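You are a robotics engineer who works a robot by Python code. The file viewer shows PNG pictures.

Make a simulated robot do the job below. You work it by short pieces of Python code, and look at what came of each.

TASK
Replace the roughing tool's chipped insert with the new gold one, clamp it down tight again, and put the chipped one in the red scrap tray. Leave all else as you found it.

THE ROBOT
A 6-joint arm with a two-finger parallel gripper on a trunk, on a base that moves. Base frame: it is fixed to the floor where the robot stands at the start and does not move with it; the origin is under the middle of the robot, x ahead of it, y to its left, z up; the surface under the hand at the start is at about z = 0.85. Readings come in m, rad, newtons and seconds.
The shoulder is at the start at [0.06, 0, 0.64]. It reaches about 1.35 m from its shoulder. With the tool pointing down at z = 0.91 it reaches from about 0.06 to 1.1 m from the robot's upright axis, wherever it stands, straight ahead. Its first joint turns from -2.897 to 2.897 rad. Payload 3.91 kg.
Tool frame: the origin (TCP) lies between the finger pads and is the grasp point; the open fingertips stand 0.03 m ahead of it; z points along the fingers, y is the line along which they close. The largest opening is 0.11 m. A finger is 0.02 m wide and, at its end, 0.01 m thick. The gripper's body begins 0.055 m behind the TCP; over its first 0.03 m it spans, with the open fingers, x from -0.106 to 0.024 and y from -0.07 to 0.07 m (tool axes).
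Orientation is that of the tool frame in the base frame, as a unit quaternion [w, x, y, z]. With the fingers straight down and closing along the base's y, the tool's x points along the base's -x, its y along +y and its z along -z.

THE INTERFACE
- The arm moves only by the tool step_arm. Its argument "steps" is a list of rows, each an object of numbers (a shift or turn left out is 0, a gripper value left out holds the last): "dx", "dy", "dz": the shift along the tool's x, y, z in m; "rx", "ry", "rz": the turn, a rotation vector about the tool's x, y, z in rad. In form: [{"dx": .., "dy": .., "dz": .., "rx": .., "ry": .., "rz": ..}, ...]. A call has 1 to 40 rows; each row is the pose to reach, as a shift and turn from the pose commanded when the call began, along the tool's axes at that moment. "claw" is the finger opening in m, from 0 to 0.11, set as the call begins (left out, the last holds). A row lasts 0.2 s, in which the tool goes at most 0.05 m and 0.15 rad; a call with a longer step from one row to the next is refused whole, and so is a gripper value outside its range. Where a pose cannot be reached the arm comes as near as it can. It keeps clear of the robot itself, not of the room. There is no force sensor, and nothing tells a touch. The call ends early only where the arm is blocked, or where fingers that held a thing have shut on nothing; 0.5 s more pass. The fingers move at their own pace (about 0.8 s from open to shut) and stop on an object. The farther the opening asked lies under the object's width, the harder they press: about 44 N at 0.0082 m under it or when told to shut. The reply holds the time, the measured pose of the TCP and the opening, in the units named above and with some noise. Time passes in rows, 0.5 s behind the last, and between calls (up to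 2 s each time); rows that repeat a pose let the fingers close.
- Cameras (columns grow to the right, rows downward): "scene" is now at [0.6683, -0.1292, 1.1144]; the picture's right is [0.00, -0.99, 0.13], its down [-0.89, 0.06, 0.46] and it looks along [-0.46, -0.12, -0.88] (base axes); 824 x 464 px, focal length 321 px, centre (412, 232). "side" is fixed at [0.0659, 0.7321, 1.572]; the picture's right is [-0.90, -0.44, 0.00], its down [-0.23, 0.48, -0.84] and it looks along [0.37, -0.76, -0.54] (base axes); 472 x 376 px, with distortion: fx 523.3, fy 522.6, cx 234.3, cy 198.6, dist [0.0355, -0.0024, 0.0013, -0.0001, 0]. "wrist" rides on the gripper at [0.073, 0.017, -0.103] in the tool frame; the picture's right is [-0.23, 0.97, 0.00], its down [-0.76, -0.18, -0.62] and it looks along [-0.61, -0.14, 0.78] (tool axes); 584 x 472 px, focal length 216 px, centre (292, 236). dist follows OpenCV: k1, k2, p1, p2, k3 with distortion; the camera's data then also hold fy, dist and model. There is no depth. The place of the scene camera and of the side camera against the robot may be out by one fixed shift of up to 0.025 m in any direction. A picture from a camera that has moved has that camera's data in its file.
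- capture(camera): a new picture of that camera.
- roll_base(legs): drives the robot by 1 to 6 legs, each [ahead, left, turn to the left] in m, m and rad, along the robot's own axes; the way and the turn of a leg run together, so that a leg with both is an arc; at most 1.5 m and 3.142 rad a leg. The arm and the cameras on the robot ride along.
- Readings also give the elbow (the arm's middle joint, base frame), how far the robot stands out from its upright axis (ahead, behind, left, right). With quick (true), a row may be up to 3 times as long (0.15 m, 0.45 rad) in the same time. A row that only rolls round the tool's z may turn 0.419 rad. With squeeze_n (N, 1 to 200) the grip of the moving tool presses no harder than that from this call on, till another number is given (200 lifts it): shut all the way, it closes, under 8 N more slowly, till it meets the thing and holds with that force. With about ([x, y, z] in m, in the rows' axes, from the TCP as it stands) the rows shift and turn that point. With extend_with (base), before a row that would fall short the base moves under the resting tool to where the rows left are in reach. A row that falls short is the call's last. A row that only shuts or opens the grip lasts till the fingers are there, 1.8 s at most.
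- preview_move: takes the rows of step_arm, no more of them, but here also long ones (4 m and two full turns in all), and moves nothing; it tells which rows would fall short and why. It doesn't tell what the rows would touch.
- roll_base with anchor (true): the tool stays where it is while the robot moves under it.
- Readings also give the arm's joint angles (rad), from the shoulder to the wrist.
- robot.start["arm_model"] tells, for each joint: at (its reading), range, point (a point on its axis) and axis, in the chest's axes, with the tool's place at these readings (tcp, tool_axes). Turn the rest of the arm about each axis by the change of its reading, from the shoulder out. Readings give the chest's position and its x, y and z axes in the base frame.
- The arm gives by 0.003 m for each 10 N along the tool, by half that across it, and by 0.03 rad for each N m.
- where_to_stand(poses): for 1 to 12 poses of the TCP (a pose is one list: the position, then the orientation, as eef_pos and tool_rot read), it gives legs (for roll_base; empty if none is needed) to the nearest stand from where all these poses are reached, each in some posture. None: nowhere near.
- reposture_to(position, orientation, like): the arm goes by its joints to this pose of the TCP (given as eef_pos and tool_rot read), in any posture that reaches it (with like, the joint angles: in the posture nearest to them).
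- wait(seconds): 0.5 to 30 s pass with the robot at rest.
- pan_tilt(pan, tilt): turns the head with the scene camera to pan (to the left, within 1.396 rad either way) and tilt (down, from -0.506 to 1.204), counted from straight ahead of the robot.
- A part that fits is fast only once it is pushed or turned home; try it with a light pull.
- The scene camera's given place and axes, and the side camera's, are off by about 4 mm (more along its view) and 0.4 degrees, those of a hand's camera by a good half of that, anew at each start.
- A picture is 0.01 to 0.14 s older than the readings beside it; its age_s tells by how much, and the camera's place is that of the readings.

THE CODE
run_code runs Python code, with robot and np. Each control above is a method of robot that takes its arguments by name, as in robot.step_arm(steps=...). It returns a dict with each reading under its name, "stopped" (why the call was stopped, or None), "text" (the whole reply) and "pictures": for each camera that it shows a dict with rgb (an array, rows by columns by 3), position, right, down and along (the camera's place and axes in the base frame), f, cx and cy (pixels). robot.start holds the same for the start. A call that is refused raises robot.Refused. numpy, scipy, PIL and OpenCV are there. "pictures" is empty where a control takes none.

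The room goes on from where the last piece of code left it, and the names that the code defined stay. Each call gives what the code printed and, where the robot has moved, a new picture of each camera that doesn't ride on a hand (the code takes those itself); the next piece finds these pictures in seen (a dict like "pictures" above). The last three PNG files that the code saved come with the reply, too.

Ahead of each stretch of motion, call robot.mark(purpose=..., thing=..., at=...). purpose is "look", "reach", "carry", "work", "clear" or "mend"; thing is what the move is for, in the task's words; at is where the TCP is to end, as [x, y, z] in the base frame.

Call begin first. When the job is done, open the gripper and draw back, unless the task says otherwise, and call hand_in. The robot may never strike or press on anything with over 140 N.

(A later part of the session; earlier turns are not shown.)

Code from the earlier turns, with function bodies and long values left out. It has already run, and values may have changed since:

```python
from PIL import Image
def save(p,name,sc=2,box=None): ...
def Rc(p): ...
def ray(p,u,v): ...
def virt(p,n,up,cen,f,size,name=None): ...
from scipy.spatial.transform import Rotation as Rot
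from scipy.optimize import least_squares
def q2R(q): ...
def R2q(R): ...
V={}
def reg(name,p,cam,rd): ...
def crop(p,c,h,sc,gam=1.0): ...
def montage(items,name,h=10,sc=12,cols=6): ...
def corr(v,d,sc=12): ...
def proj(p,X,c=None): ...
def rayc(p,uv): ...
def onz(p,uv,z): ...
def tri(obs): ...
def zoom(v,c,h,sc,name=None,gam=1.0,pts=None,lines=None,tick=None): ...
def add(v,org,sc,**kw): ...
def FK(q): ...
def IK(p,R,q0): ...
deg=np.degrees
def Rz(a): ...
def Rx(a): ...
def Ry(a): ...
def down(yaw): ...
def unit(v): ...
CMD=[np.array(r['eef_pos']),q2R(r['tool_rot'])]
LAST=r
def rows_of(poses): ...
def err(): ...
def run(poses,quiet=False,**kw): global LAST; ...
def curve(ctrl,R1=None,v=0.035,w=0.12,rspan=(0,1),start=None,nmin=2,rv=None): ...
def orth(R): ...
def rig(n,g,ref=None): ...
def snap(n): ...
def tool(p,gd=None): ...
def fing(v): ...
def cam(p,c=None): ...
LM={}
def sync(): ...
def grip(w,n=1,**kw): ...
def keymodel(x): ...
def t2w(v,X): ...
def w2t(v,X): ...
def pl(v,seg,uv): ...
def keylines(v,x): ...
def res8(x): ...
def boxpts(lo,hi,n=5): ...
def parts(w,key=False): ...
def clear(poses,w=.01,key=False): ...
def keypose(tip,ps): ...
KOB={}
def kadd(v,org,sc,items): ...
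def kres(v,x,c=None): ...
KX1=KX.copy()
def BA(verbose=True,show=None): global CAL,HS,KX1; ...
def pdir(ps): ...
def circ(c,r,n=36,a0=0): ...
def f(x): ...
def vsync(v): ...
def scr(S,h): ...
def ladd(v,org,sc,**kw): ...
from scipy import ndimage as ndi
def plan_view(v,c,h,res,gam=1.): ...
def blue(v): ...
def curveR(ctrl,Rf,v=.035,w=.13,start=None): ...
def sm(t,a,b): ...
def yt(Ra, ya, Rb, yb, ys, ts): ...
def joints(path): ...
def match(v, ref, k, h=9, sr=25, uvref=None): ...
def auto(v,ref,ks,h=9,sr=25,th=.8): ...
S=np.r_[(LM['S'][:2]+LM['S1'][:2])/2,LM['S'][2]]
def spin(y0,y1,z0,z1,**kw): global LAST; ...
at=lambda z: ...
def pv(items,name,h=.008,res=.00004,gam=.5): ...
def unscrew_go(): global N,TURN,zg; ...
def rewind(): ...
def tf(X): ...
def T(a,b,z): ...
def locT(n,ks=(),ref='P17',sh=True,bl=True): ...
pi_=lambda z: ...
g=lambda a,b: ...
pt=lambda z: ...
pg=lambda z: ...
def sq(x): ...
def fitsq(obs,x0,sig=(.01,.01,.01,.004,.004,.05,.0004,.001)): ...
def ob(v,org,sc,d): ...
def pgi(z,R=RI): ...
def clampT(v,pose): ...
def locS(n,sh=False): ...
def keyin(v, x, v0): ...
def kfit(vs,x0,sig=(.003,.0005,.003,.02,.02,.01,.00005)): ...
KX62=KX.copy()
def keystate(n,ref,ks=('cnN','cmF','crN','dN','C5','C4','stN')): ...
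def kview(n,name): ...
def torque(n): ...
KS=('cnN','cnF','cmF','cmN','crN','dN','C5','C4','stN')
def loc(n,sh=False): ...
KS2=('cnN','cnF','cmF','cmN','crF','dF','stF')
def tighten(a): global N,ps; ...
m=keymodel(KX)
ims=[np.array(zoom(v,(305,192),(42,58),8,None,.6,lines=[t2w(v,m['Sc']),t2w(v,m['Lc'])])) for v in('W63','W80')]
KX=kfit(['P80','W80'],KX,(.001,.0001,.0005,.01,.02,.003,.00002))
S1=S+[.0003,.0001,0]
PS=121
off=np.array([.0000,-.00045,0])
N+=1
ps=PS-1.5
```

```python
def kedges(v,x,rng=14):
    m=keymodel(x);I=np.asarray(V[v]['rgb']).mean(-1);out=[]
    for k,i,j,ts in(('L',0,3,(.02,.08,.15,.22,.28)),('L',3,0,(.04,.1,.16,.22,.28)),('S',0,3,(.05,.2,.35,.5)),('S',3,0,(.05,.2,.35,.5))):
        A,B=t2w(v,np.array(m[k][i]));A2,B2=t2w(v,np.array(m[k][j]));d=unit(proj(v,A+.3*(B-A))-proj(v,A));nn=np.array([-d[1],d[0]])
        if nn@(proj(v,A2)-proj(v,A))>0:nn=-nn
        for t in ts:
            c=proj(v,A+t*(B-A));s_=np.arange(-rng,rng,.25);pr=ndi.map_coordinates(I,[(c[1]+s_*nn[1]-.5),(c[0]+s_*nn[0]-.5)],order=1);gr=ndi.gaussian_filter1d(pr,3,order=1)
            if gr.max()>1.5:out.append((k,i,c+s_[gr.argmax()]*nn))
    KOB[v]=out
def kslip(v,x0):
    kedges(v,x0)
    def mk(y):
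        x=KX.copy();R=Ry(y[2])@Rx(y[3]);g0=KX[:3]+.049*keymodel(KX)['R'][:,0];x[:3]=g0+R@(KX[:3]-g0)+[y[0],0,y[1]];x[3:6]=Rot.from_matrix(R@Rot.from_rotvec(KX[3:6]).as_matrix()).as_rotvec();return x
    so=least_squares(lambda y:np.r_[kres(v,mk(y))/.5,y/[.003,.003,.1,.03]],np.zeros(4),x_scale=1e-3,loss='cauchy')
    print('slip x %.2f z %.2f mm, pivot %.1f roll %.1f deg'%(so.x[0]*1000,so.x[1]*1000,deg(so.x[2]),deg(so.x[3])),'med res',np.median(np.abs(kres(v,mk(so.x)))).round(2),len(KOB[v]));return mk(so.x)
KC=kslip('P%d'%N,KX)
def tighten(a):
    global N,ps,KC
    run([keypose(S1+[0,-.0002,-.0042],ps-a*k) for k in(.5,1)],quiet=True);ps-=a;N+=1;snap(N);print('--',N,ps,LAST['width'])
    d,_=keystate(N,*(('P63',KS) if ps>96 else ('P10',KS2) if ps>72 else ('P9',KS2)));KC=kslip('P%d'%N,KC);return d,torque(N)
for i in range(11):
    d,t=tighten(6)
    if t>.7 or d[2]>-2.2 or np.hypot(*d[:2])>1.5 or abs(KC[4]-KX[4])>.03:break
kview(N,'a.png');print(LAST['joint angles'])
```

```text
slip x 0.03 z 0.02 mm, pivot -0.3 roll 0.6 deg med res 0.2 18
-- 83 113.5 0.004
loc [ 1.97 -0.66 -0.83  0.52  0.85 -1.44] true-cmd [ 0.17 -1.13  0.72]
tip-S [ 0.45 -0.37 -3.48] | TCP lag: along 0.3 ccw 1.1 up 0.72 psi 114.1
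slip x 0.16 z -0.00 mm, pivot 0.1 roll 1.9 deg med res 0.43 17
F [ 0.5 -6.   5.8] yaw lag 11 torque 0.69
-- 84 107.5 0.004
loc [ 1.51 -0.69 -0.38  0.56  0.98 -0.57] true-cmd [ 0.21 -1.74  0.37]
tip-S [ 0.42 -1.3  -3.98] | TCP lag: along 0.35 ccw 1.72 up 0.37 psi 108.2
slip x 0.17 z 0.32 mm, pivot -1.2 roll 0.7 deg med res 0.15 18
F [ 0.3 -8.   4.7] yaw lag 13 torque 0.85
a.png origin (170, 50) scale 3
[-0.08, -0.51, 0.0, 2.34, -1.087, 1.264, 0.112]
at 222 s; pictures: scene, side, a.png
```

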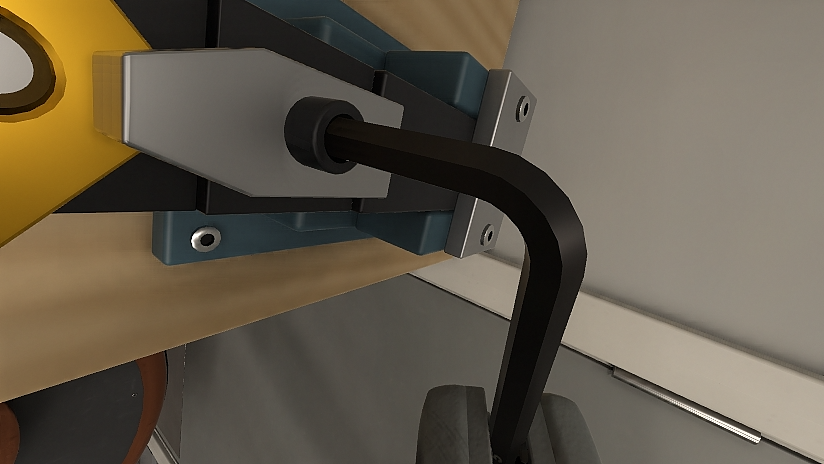

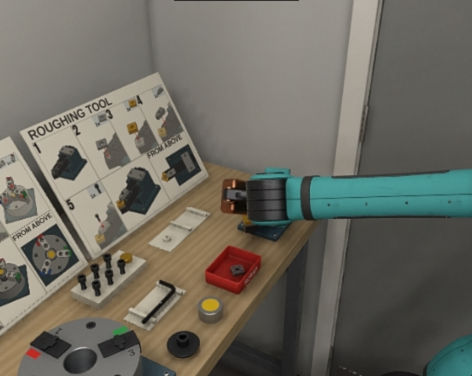

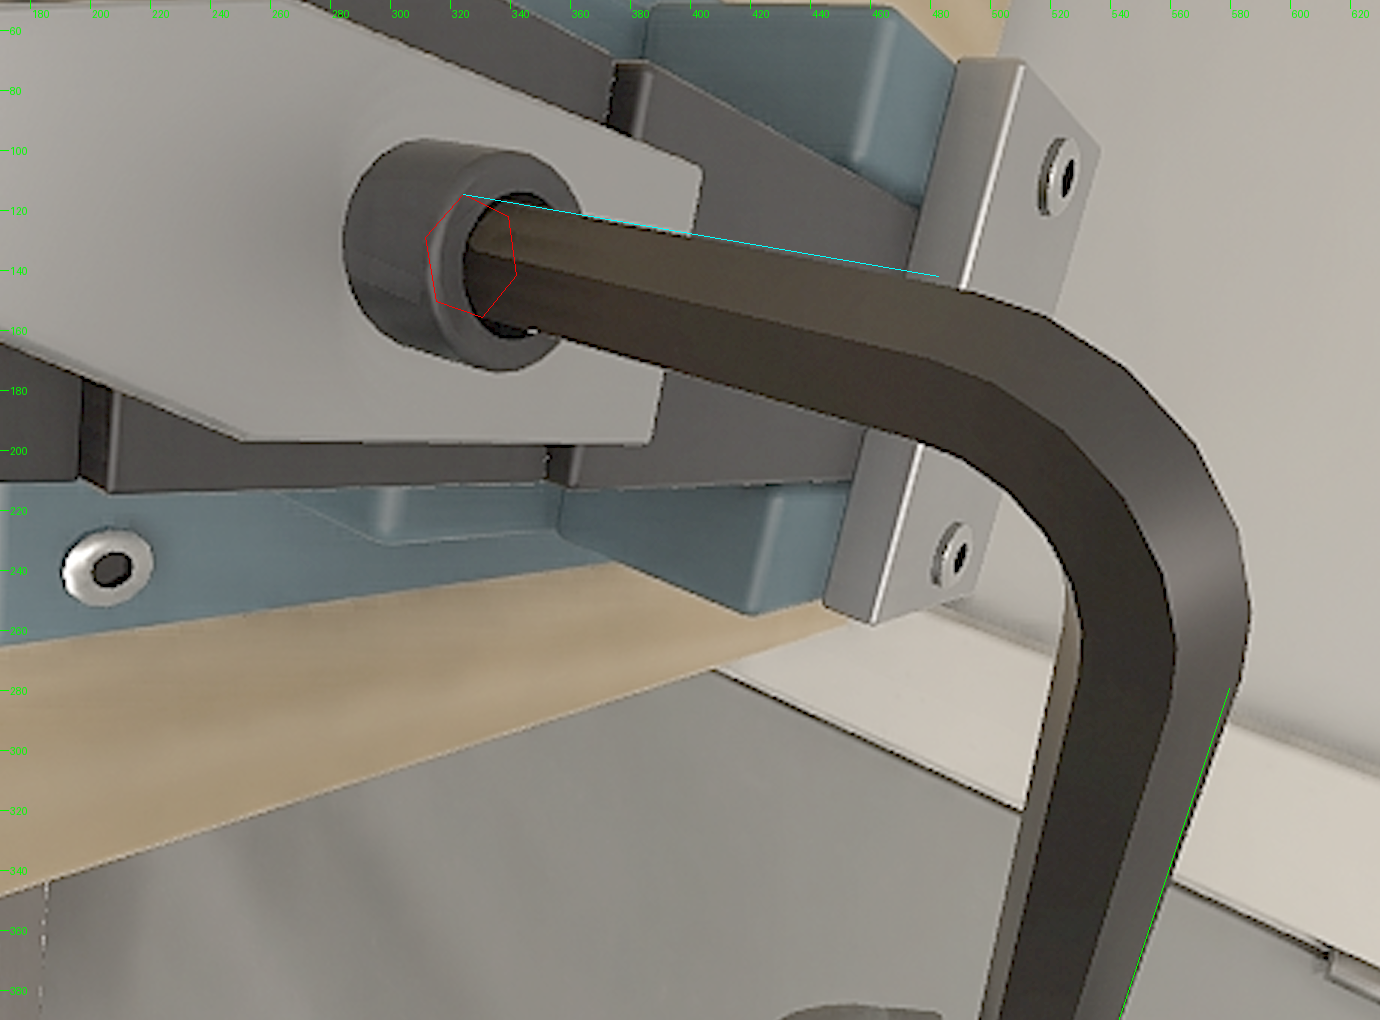

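```python
KXnow=KX.copy();KX=KX62.copy();kc=KX.copy()
for n in range(63,85):
    print(n,end=' ');kc=kslip('P%d'%n,kc);m=keymodel(kc);tp,tR=tool('P%d'%n);l=tR@m['R'][:,0];print('     tip-S',((tp+tR@m['tip']-S)*1000).round(2),'psi',deg(np.arctan2(-l[0],l[1])).round(1),'axis',(tR@m['R'][:,1]).round(3))
KX=KX1.copy()
for n in(10,11,12):print(n,end=' ');kslip('P%d'%n,KX)
KX=KXnow
pv([('P12',at(.9376)),('P69',at(.9376)),('P83',at(.9376)),('P84',at(.9376))],'a.png',h=.006,res=.00003,gam=.4)
pv([('P11',at(.9376)),('P73',at(.9376)),('P9',at(.9376)),('P77',at(.9376))],'b.png',h=.006,res=.00003,gam=.4)
```

```text
63 slip x 0.32 z 0.22 mm, pivot -0.6 roll 4.1 deg med res 0.27 17
     tip-S [ 1.32 -1.88  6.57] psi 115.7 axis [ 0.034 -0.066 -0.997]
64 slip x 0.23 z 0.14 mm, pivot -0.9 roll 5.8 deg med res 0.2 16
     tip-S [ 2.65 -2.22  0.14] psi 115.5 axis [ 0.062 -0.088 -0.994]
65 slip x 0.24 z 0.20 mm, pivot -0.8 roll 4.7 deg med res 0.2 17
     tip-S [ 1.07 -2.02  1.01] psi 115.5 axis [ 0.045 -0.07  -0.997]
66 slip x 0.25 z 0.38 mm, pivot -0.9 roll 4.6 deg med res 0.15 17
     tip-S [ 1.41 -2.25 -0.66] psi 115.4 axis [ 0.049 -0.069 -0.996]
67 slip x 0.24 z 0.18 mm, pivot -0.9 roll 6.1 deg med res 0.2 17
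     tip-S [ 0.82 -2.78 -0.56] psi 115.0 axis [ 0.058 -0.096 -0.994]
68 slip x 0.17 z 0.17 mm, pivot -0.5 roll 4.8 deg med res 0.19 17
     tip-S [ 0.86 -2.07 -2.58] psi 113.9 axis [ 0.038 -0.075 -0.996]
69 slip x 0.41 z 0.13 mm, pivot -0.5 roll 6.0 deg med res 0.15 16
     tip-S [ 0.59 -3.01 -3.05] psi 109.0 axis [ 0.039 -0.098 -0.994]
70 slip x -0.29 z 0.03 mm, pivot -0.1 roll 1.5 deg med res 0.18 15
     tip-S [ 0.38 -0.65 -3.23] psi 103.9 axis [ 0.005 -0.023 -1.   ]
71 slip x 0.19 z 0.17 mm, pivot -0.2 roll 3.9 deg med res 0.16 18
     tip-S [ 0.02 -2.27 -3.06] psi 99.0 axis [ 0.011 -0.066 -0.998]
72 slip x 0.15 z 0.27 mm, pivot -0.3 roll 3.5 deg med res 0.18 17
     tip-S [-0.2  -2.44 -3.67] psi 93.9 axis [ 0.007 -0.061 -0.998]
73 slip x -0.01 z 0.03 mm, pivot -0.1 roll 1.4 deg med res 0.26 18
     tip-S [-0.28 -0.88 -3.33] psi 88.9 axis [-0.004 -0.024 -1.   ]
74 slip x 0.02 z -0.03 mm, pivot 0.1 roll 1.8 deg med res 0.25 18
     tip-S [-0.32 -1.16 -3.13] psi 83.6 axis [-0.004 -0.03  -1.   ]
75 slip x 0.13 z 0.13 mm, pivot -0.1 roll 2.6 deg med res 0.11 18
     tip-S [-0.29 -1.77 -3.11] psi 77.7 axis [-0.007 -0.043 -0.999]
76 slip x 0.16 z 0.18 mm, pivot 0.1 roll 1.8 deg med res 0.19 18
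     tip-S [-0.21 -1.55 -3.08] psi 71.9 axis [-0.007 -0.026 -1.   ]
77 slip x 0.28 z 0.28 mm, pivot -0.3 roll 2.0 deg med res 0.23 18
     tip-S [-0.71 -2.04 -3.04] psi 65.9 axis [-0.013 -0.038 -0.999]
78 slip x 0.20 z 0.33 mm, pivot -0.8 roll 2.2 deg med res 0.24 18
     tip-S [-0.78 -1.79 -2.96] psi 60.0 axis [-0.016 -0.038 -0.999]
79 slip x 0.25 z 0.29 mm, pivot -0.5 roll 2.5 deg med res 0.22 18
     tip-S [-1.32 -2.19 -3.13] psi 53.8 axis [-0.022 -0.042 -0.999]
80 slip x 0.18 z 0.29 mm, pivot -1.7 roll 4.3 deg med res 0.23 18
     tip-S [ 1.38 -1.07  6.39] psi 118.1 axis [ 0.051 -0.064 -0.997]
81 slip x -0.55 z 0.30 mm, pivot -1.8 roll 0.2 deg med res 0.42 18
     tip-S [0.23 1.4  0.6 ] psi 121.1 axis [ 0.     0.006 -1.   ]
82 slip x 0.12 z 0.31 mm, pivot -2.0 roll 5.0 deg med res 0.45 18
     tip-S [ 1.36 -2.07 -3.26] psi 119.9 axis [ 0.047 -0.071 -0.996]
83 slip x -0.21 z 0.29 mm, pivot -1.6 roll 1.5 deg med res 0.2 15
     tip-S [ 0.74 -0.59 -3.45] psi 114.0 axis [ 0.01  -0.018 -1.   ]
84 slip x 0.02 z 0.52 mm, pivot -2.7 roll 1.6 deg med res 0.13 16
     tip-S [ 0.61 -1.07 -3.61] psi 109.0 axis [ 0.014 -0.028 -1.   ]
10 slip x 0.06 z 0.02 mm, pivot 0.1 roll 0.2 deg med res 0.12 18
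11 slip x -0.03 z 0.04 mm, pivot -0.2 roll 0.5 deg med res 0.3 18
12 slip x 0.06 z -0.13 mm, pivot -0.0 roll 1.3 deg med res 0.36 16
at 222 s; pictures: a.png, b.png
```

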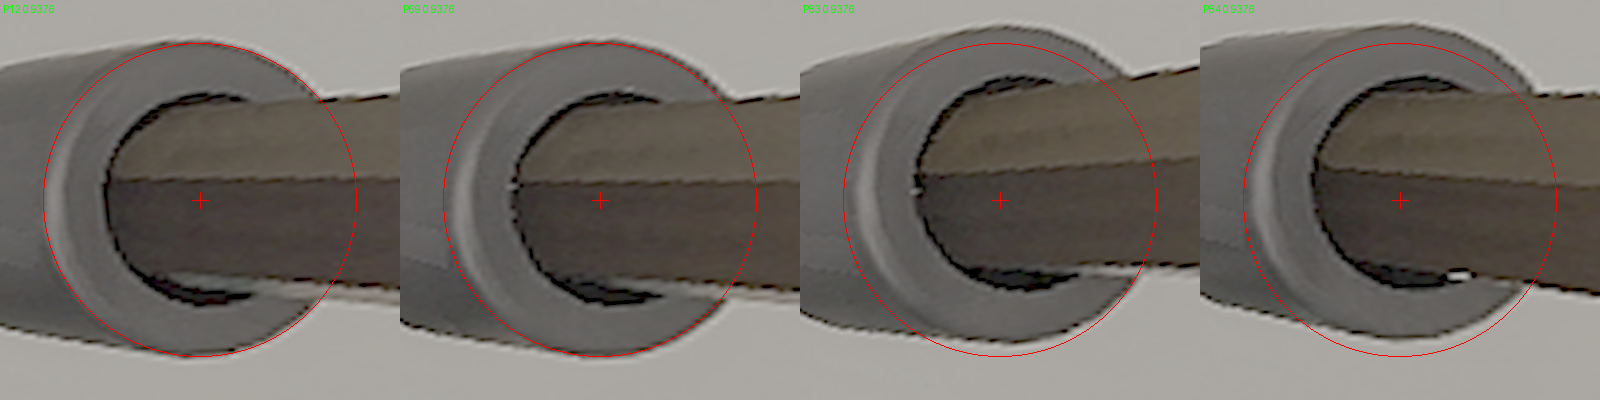

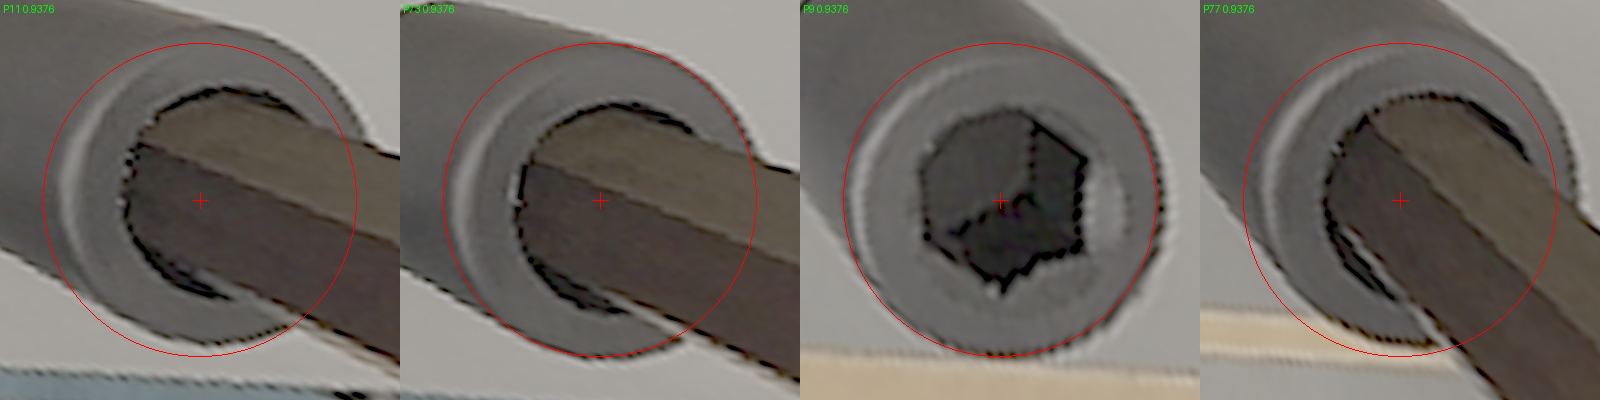

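```python
for i in range(3):
    d,t=tighten(4)
    if t>1.5 or d[2]>-2.2 or abs(KC[4]-KX[4])>.07:break
kview(N,'a.png');print(LAST['joint angles'])
pv([('P%d'%n,at(.9376)) for n in range(84,N+1)],'b.png',h=.006,res=.00003,gam=.4)
zoom('W%d'%N,(315,200),(55,65),7,'c.png',.6,lines=[t2w('W%d'%N,keymodel(KX)['Sc']),t2w('W%d'%N,keymodel(KX)['Lc'])]);
```

```text
-- 85 103.5 0.004
weak P85 C4 0.67
weak P85 stN 0.75
loc [ 2.96 -0.37 -0.85  0.21  1.04 -0.91] true-cmd [ 0.2  -1.95  0.59]
tip-S [ 0.32 -1.71 -3.88] | TCP lag: along 0.28 ccw 1.94 up 0.59 psi 104.0
slip x 0.14 z 0.56 mm, pivot -1.9 roll -0.3 deg med res 0.42 18
F [ 0.5 -9.1  6.3] yaw lag 9 torque 0.76
-- 86 99.5 0.004
weak P86 cnN 0.75
weak P86 cnF 0.54
weak P86 C4 0.27
weak P86 stN 0.54
loc [ 2.23 -0.05  0.58 -0.11  0.68  0.11] true-cmd [-0.04 -2.11  0.93]
tip-S [ 0.21 -1.49 -3.52] | TCP lag: along 0.42 ccw 2.07 up 0.93 psi 100.3
slip x 0.14 z 0.40 mm, pivot -1.8 roll -0.9 deg med res 0.28 18
F [ -0.8 -10.3   8.4] yaw lag 14 torque 1.0
-- 87 95.5 0.004
weak P87 cnF 0.59
loc [ 2.91 -1.11 -1.4  -0.07  0.45 -0.3 ] true-cmd [-0.21 -2.9  -0.15]
tip-S [ 0.03 -2.35 -4.64] | TCP lag: along 0.52 ccw 2.86 up -0.15 psi 96.2
slip x 0.12 z 0.52 mm, pivot -2.2 roll -1.0 deg med res 0.42 18
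F [ -1.9 -12.    3.3] yaw lag 12 torque 1.03
a.png origin (170, 50) scale 3
[-0.122, -0.431, 0.0, 2.295, -1.045, 1.459, 0.258]
c.png origin (260, 135) scale 7
at 224 s; pictures: scene, side, a.png, b.png, c.png
```

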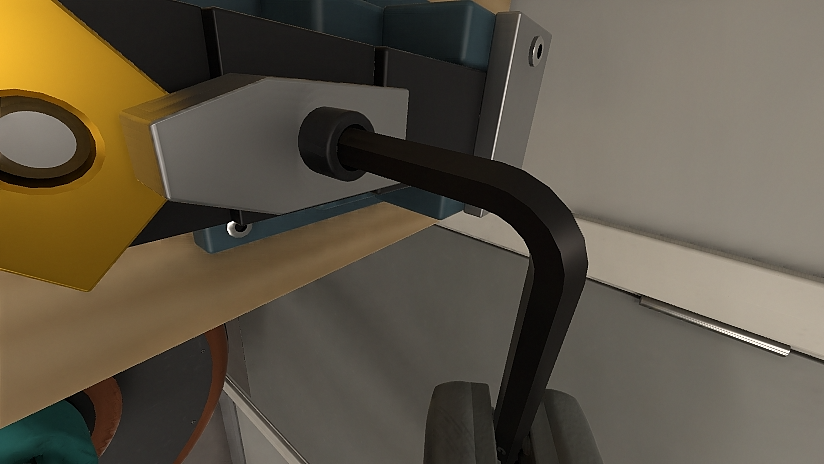

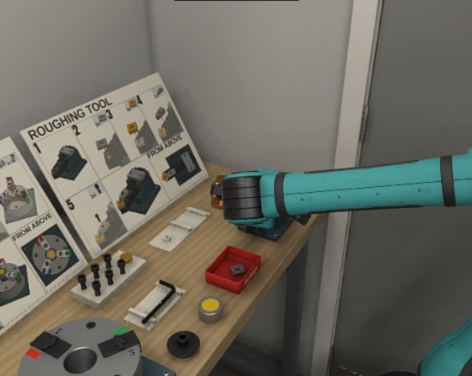

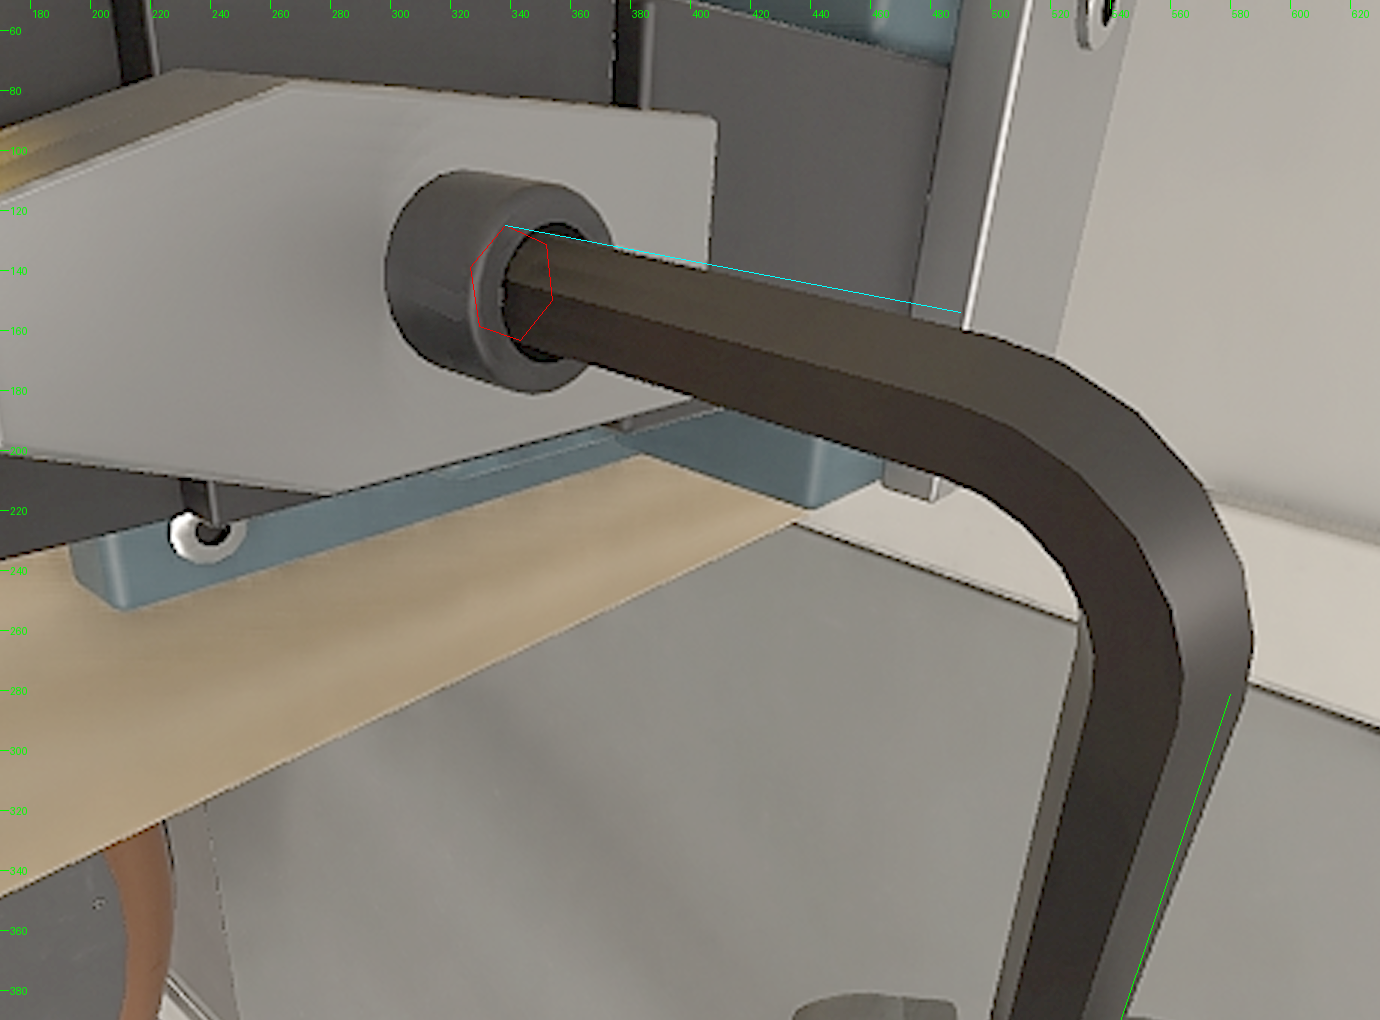

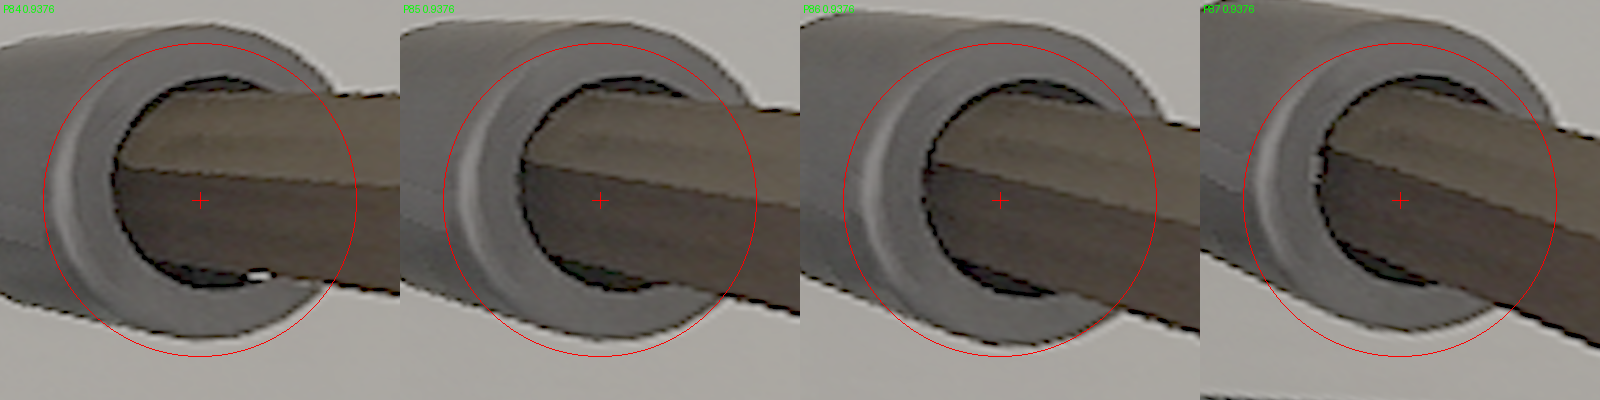

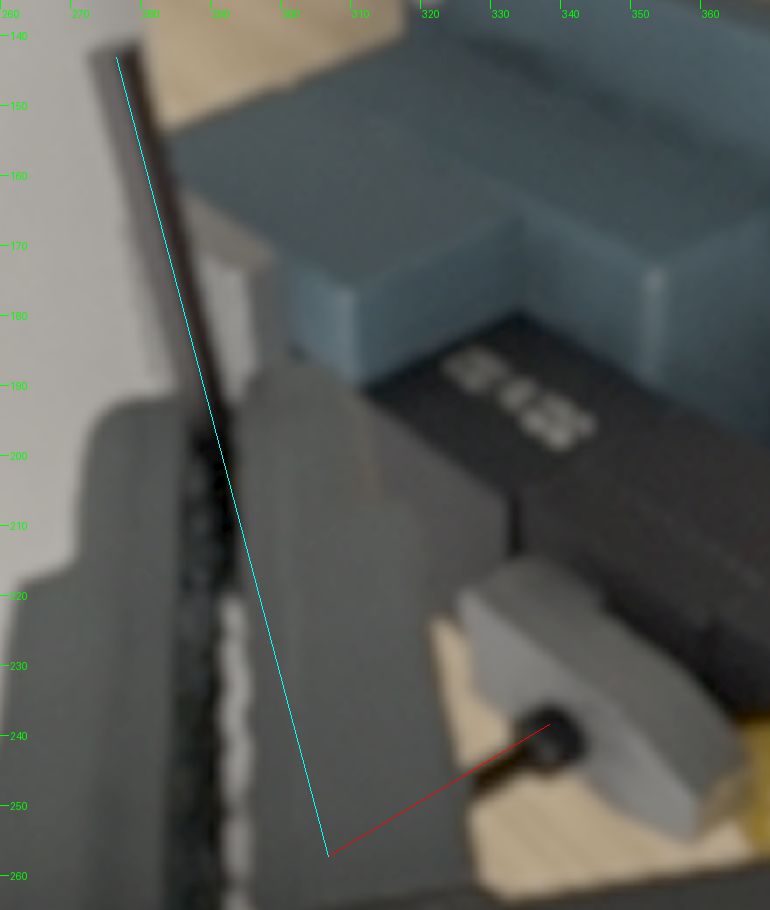

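```python
import inspect
print(N,ps,KC,KX,KX62)
print(CMD)
kview(N,'k.png')
```

```text
87 95.5 [-0.0487 -0.0002  0.0207 -0.0064 -0.0635 -0.0016  0.0328] [-0.0489 -0.0002  0.022   0.0102 -0.0255 -0.0017  0.0328] [-0.0489  0.0001  0.0227  0.0105  0.0055 -0.0011  0.0328]
[array([ 0.4063, -0.1344,  0.9779]), array([[-0.9973, -0.047 ,  0.0571],
       [-0.0731,  0.5066, -0.8591],
       [ 0.0114, -0.8609, -0.5087]])]
k.png origin (170, 50) scale 3
at 224 s; pictures: k.png
```

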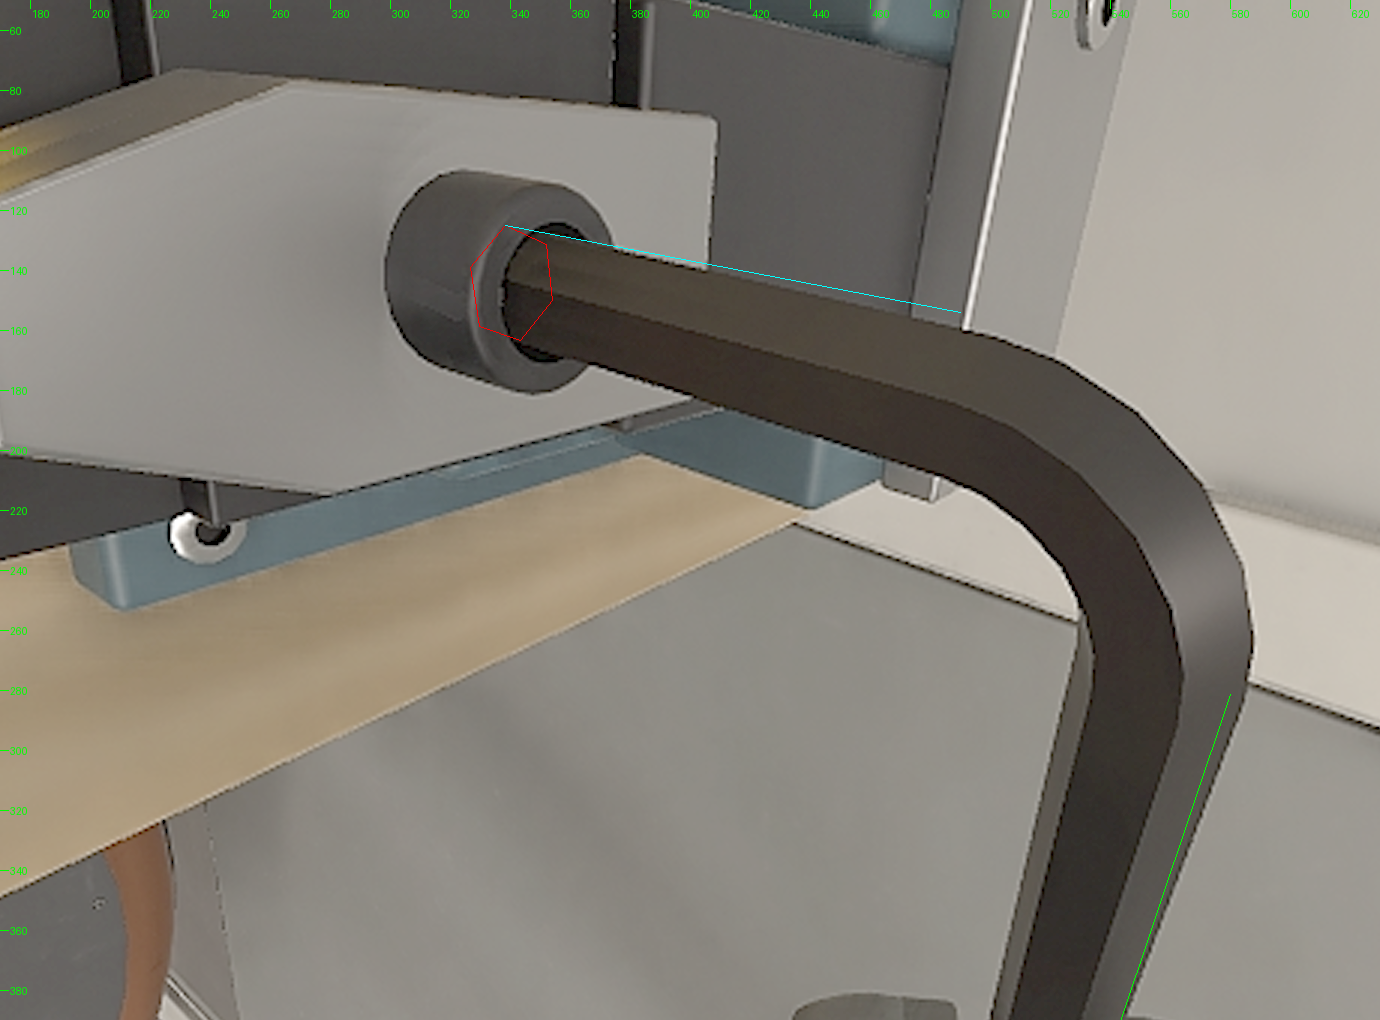

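```python
robot.mark(purpose='work',thing='clamp screw',at=[round(float(x),4) for x in keypose(S1+[0,-.0002,-.0042],ps-5)[0]])
d,t=tighten(5)
print(KC, deg(KC[4]-KX[4]))
kview(N,'k.png')
```

```text
-- 88 90.5 0.004
weak P88 cnN 0.63
weak P88 cnF 0.61
weak P88 cmN 0.63
loc [ 1.27 -1.6   0.37  0.01  0.3  -0.07] true-cmd [-0.89 -3.09  0.52]
tip-S [-0.6  -2.19 -4.13] | TCP lag: along 0.97 ccw 3.06 up 0.52 psi 91.5
slip x 0.22 z 0.49 mm, pivot -2.7 roll 0.4 deg med res 0.29 18
F [ -5.9 -13.7   7.5] yaw lag 18 torque 1.36
[-0.0486 -0.0002  0.0202  0.018  -0.0734 -0.0013  0.0328] -2.7429346617294117
k.png origin (170, 50) scale 3
at 225 s; pictures: scene, side, k.png
```

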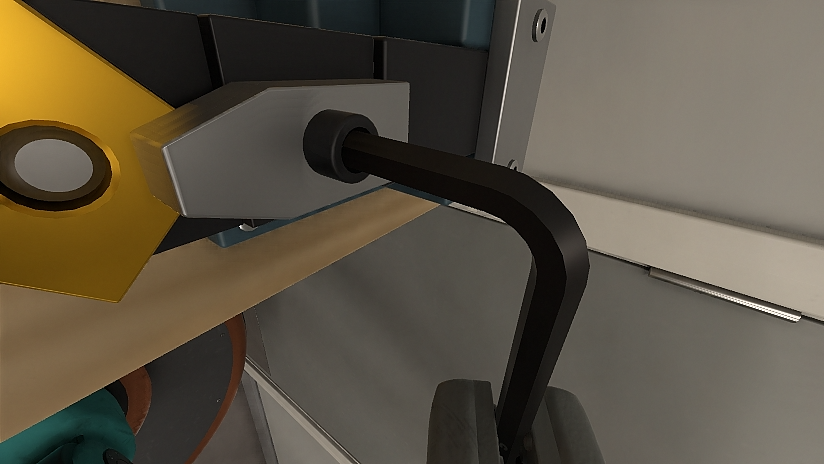

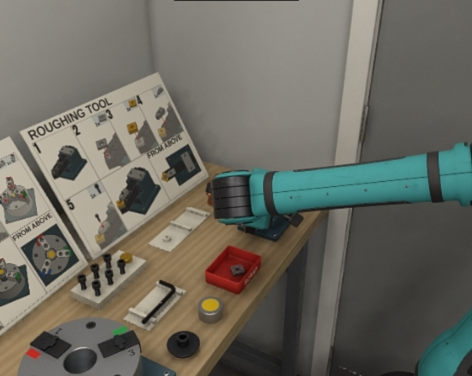

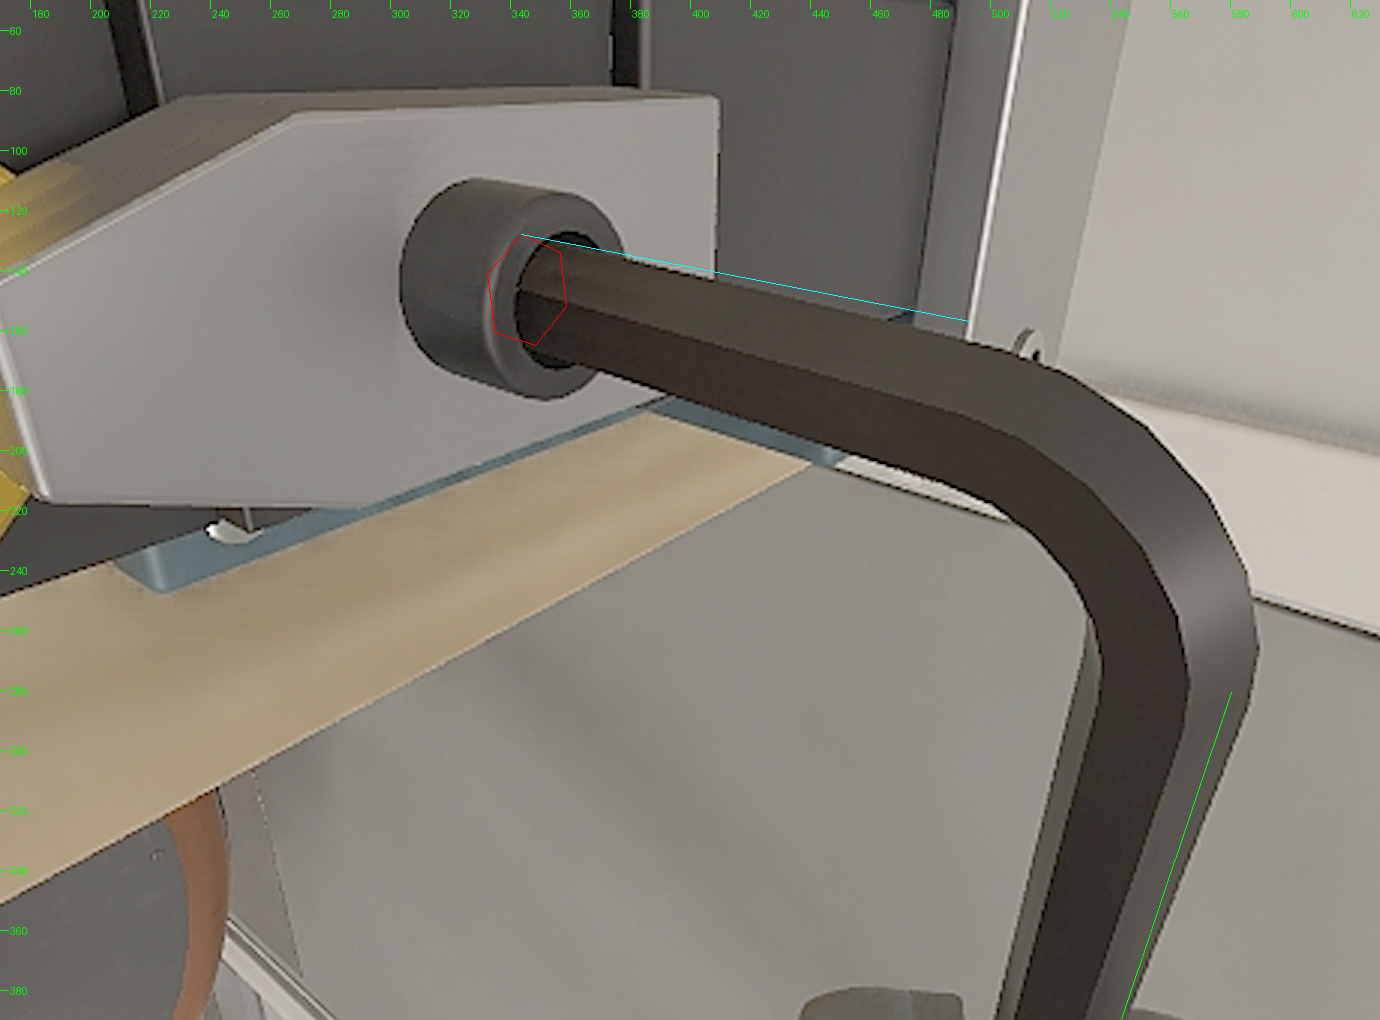

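```python
robot.mark(purpose='work',thing='clamp screw',at=[round(float(x),4) for x in keypose(S1+[0,-.0002,-.0042],ps-6)[0]])
d,t=tighten(6)
print(KC, deg(KC[4]-KX[4]))
kview(N,'k.png')
```

```text
-- 89 84.5 0.004
weak P89 cnF 0.61
weak P89 cmN 0.65
loc [ 2.33 -1.52 -0.13 -0.37  0.24 -0.56] true-cmd [-0.95 -3.47 -0.19]
tip-S [-0.51 -2.69 -4.72] | TCP lag: along 0.68 ccw 3.54 up -0.19 psi 85.6
slip x 0.19 z 0.56 mm, pivot -2.7 roll -1.4 deg med res 0.5 18
F [ -5.3 -14.1   4.1] yaw lag 19 torque 1.41
[-0.0486 -0.0002  0.0203 -0.014  -0.0729 -0.0017  0.0328] -2.714408888058339
k.png origin (170, 50) scale 3
at 226 s; pictures: scene, side, k.png
```

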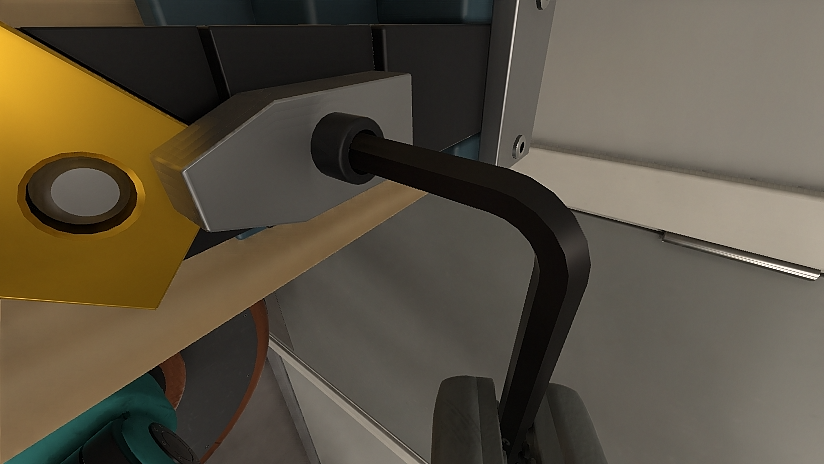

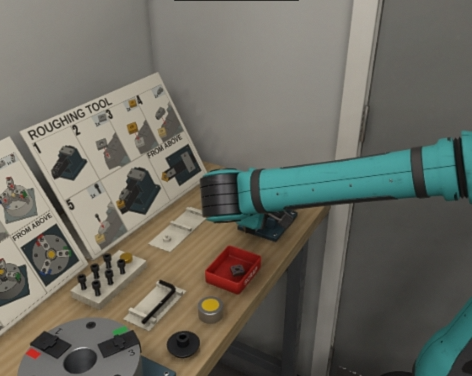

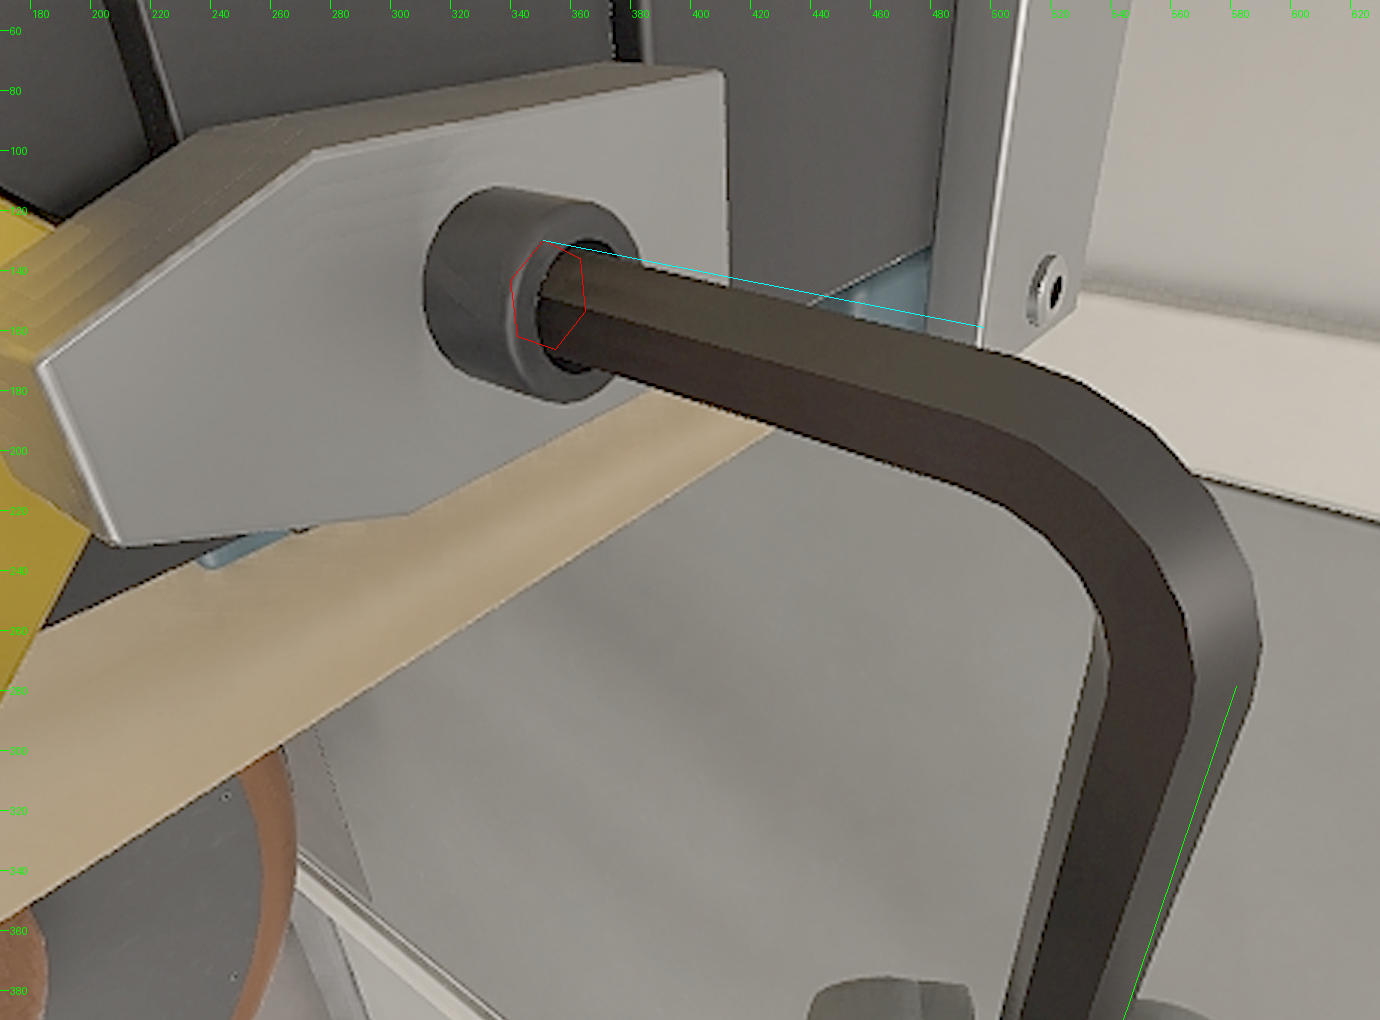

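```python
for n in list(range(5,16))+list(range(72,90)):
    v='P%d'%n
    if v in V and 'cmd' in V[v]:
        c=V[v]['cmd'];m=keymodel(KX);l=c[1]@m['R'][:,0]
        print(n,'cmd psi',deg(np.arctan2(-l[0],l[1])).round(1),'tip',((c[0]+c[1]@m['tip']-S)*1000).round(1),end=' ')
        try: torque(n)
        except Exception as e: print(e)
    else: print(n,'no cmd',v in V)
```

```text
5 no cmd True
6 cmd psi -4.4 tip [175.5 -37.1 -44.1] 'g'
7 cmd psi -4.4 tip [175.5 -37.1 -44.1] F [-10.5  13.1   7.6] yaw lag -1 torque 1.98
8 cmd psi -4.3 tip [182.9 -36.8 -81.9] F [ 2.3 -1.8  5.2] yaw lag -1 torque -0.33
9 cmd psi 65.2 tip [ 2.5  1.7 16.7] F [ 7.1 -2.6  0.4] yaw lag 0 torque -0.2
10 cmd psi 88.2 tip [-1.2  0.4  1.6] F [ 5.7 -2.7  8.3] yaw lag -4 torque -0.12
11 cmd psi 88.3 tip [-0.5  0.1 -2.4] F [ 0.2 -1.4 -0.1] yaw lag 6 torque 0.25
12 cmd psi 108.3 tip [-0.6 -0.2 -3.1] F [-2.5 -0.6 -0.8] yaw lag 4 torque 0.19
13 cmd psi 173.2 tip [-0.2 -1.1 -2.9] F [-10.3   4.9   3.1] yaw lag 2 torque -0.56
14 cmd psi 173.2 tip [-0.2 -1.1 12.6] F [-12.6   0.5  -5. ] yaw lag 3 torque -0.5
15 cmd psi -4.4 tip [183.2 -37.2 -74.2] F [-10.8   9.4   2.8] yaw lag 7 torque 1.79
72 cmd psi 95.0 tip [ 0.2  0.7 -3.7] F [-0.6 -4.   3.8] yaw lag 3 torque 0.33
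73 cmd psi 90.0 tip [ 0.2  0.6 -3.7] F [ 0.3 -4.2  7.1] yaw lag 6 torque 0.39
74 cmd psi 85.0 tip [ 0.3  0.6 -3.7] F [-0.  -3.9  7.1] yaw lag 4 torque 0.32
75 cmd psi 79.0 tip [ 0.3  0.5 -3.7] F [ 1.6 -4.6  7. ] yaw lag 4 torque 0.29
76 cmd psi 73.0 tip [ 0.3  0.4 -3.7] F [ 1.3 -6.9  8.5] yaw lag 10 torque 0.57
77 cmd psi 67.0 tip [ 0.4  0.4 -3.7] F [ 1.4 -6.7  7.2] yaw lag 2 torque 0.27
78 cmd psi 61.0 tip [ 0.4  0.3 -3.7] F [ 1.3 -6.2  7.1] yaw lag -2 torque 0.09
79 cmd psi 55.0 tip [ 0.4  0.2 -3.7] F [-0.1 -6.6  6. ] yaw lag -1 torque 0.17
80 cmd psi 118.5 tip [-0.   0.8  5.5] F [4.3 1.6 3.5] yaw lag -5 torque -0.22
81 cmd psi 121.0 tip [0.1 0.1 0. ] F [ 0.8 -0.4  3.2] yaw lag 2 torque 0.09
82 cmd psi 119.5 tip [ 0.3 -0.4 -4. ] F [-0.  -1.6  2.2] yaw lag 5 torque 0.24
83 cmd psi 113.5 tip [ 0.3 -0.1 -4.2] F [ 0.5 -6.   5.8] yaw lag 11 torque 0.69
84 cmd psi 107.5 tip [ 0.3 -0.1 -4.2] F [ 0.3 -8.   4.7] yaw lag 13 torque 0.85
85 cmd psi 103.5 tip [ 0.3 -0.1 -4.2] F [ 0.5 -9.1  6.3] yaw lag 9 torque 0.76
86 cmd psi 99.5 tip [ 0.3 -0.1 -4.2] F [ -0.8 -10.3   8.4] yaw lag 14 torque 1.0
87 cmd psi 95.5 tip [ 0.3 -0.1 -4.2] F [ -1.9 -12.    3.3] yaw lag 12 torque 1.03
88 cmd psi 90.5 tip [ 0.3 -0.1 -4.2] F [ -5.9 -13.7   7.5] yaw lag 18 torque 1.36
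89 cmd psi 84.5 tip [ 0.3 -0.1 -4.2] F [ -5.3 -14.1   4.1] yaw lag 19 torque 1.41
at 226 s; pictures: none, as the robot has not moved
```

```python
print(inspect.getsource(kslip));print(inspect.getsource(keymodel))
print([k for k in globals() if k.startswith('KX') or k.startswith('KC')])
for n in range(72,90):
    print(n,end=' ')
    try:kslip('P%d'%n,KX if n<85 else KC)
    except Exception as e:print(e)
from PIL import Image
ims=[np.asarray(V['P%d'%n]['rgb'],float) for n in (10,11,12,13)]
im=np.vstack([np.hstack(ims[:2]),np.hstack(ims[2:])])
Image.fromarray((255*(im/255)**.55).astype('uint8')).save('a.png')
```

```text
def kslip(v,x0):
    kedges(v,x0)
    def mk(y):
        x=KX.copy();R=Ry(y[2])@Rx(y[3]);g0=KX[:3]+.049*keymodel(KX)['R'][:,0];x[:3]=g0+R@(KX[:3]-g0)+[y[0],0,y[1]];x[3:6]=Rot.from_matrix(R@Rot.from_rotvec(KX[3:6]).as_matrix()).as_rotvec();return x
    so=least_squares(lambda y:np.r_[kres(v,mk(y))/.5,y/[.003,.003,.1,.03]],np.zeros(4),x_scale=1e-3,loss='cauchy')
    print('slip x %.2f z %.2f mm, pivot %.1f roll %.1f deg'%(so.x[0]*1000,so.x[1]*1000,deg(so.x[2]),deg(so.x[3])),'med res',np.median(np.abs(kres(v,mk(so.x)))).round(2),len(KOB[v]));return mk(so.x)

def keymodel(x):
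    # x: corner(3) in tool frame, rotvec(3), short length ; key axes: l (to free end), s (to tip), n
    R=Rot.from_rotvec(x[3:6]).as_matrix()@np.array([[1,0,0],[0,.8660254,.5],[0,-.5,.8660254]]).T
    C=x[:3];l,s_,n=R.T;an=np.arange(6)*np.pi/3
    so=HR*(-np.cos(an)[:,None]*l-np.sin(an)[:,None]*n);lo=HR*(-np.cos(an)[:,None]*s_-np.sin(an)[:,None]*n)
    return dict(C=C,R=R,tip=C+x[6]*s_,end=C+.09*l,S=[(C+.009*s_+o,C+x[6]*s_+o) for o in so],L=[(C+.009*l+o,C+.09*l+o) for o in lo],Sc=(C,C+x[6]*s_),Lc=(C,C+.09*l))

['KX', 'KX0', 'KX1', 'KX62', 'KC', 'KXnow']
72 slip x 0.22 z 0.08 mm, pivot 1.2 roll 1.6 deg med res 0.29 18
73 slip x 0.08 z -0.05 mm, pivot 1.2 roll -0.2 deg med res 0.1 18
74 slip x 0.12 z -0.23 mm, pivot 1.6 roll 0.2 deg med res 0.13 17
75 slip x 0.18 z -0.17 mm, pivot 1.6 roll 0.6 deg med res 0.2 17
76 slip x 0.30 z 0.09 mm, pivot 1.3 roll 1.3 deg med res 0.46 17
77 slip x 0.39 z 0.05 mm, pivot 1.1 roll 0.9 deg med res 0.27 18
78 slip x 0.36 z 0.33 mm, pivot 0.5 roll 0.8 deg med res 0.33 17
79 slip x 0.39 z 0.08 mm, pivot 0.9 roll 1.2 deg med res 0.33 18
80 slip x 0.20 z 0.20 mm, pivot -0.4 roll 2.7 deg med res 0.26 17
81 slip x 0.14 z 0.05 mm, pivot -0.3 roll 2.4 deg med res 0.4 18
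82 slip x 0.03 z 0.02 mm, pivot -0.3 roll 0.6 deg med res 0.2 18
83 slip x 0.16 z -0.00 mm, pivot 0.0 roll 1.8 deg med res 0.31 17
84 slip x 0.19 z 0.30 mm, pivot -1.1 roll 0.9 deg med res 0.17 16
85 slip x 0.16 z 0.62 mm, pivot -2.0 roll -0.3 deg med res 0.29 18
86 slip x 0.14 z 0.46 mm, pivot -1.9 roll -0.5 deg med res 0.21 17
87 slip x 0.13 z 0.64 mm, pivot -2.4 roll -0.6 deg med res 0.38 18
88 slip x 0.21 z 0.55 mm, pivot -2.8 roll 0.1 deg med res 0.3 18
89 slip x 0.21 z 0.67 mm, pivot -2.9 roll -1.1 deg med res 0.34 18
at 226 s; pictures: a.png
```

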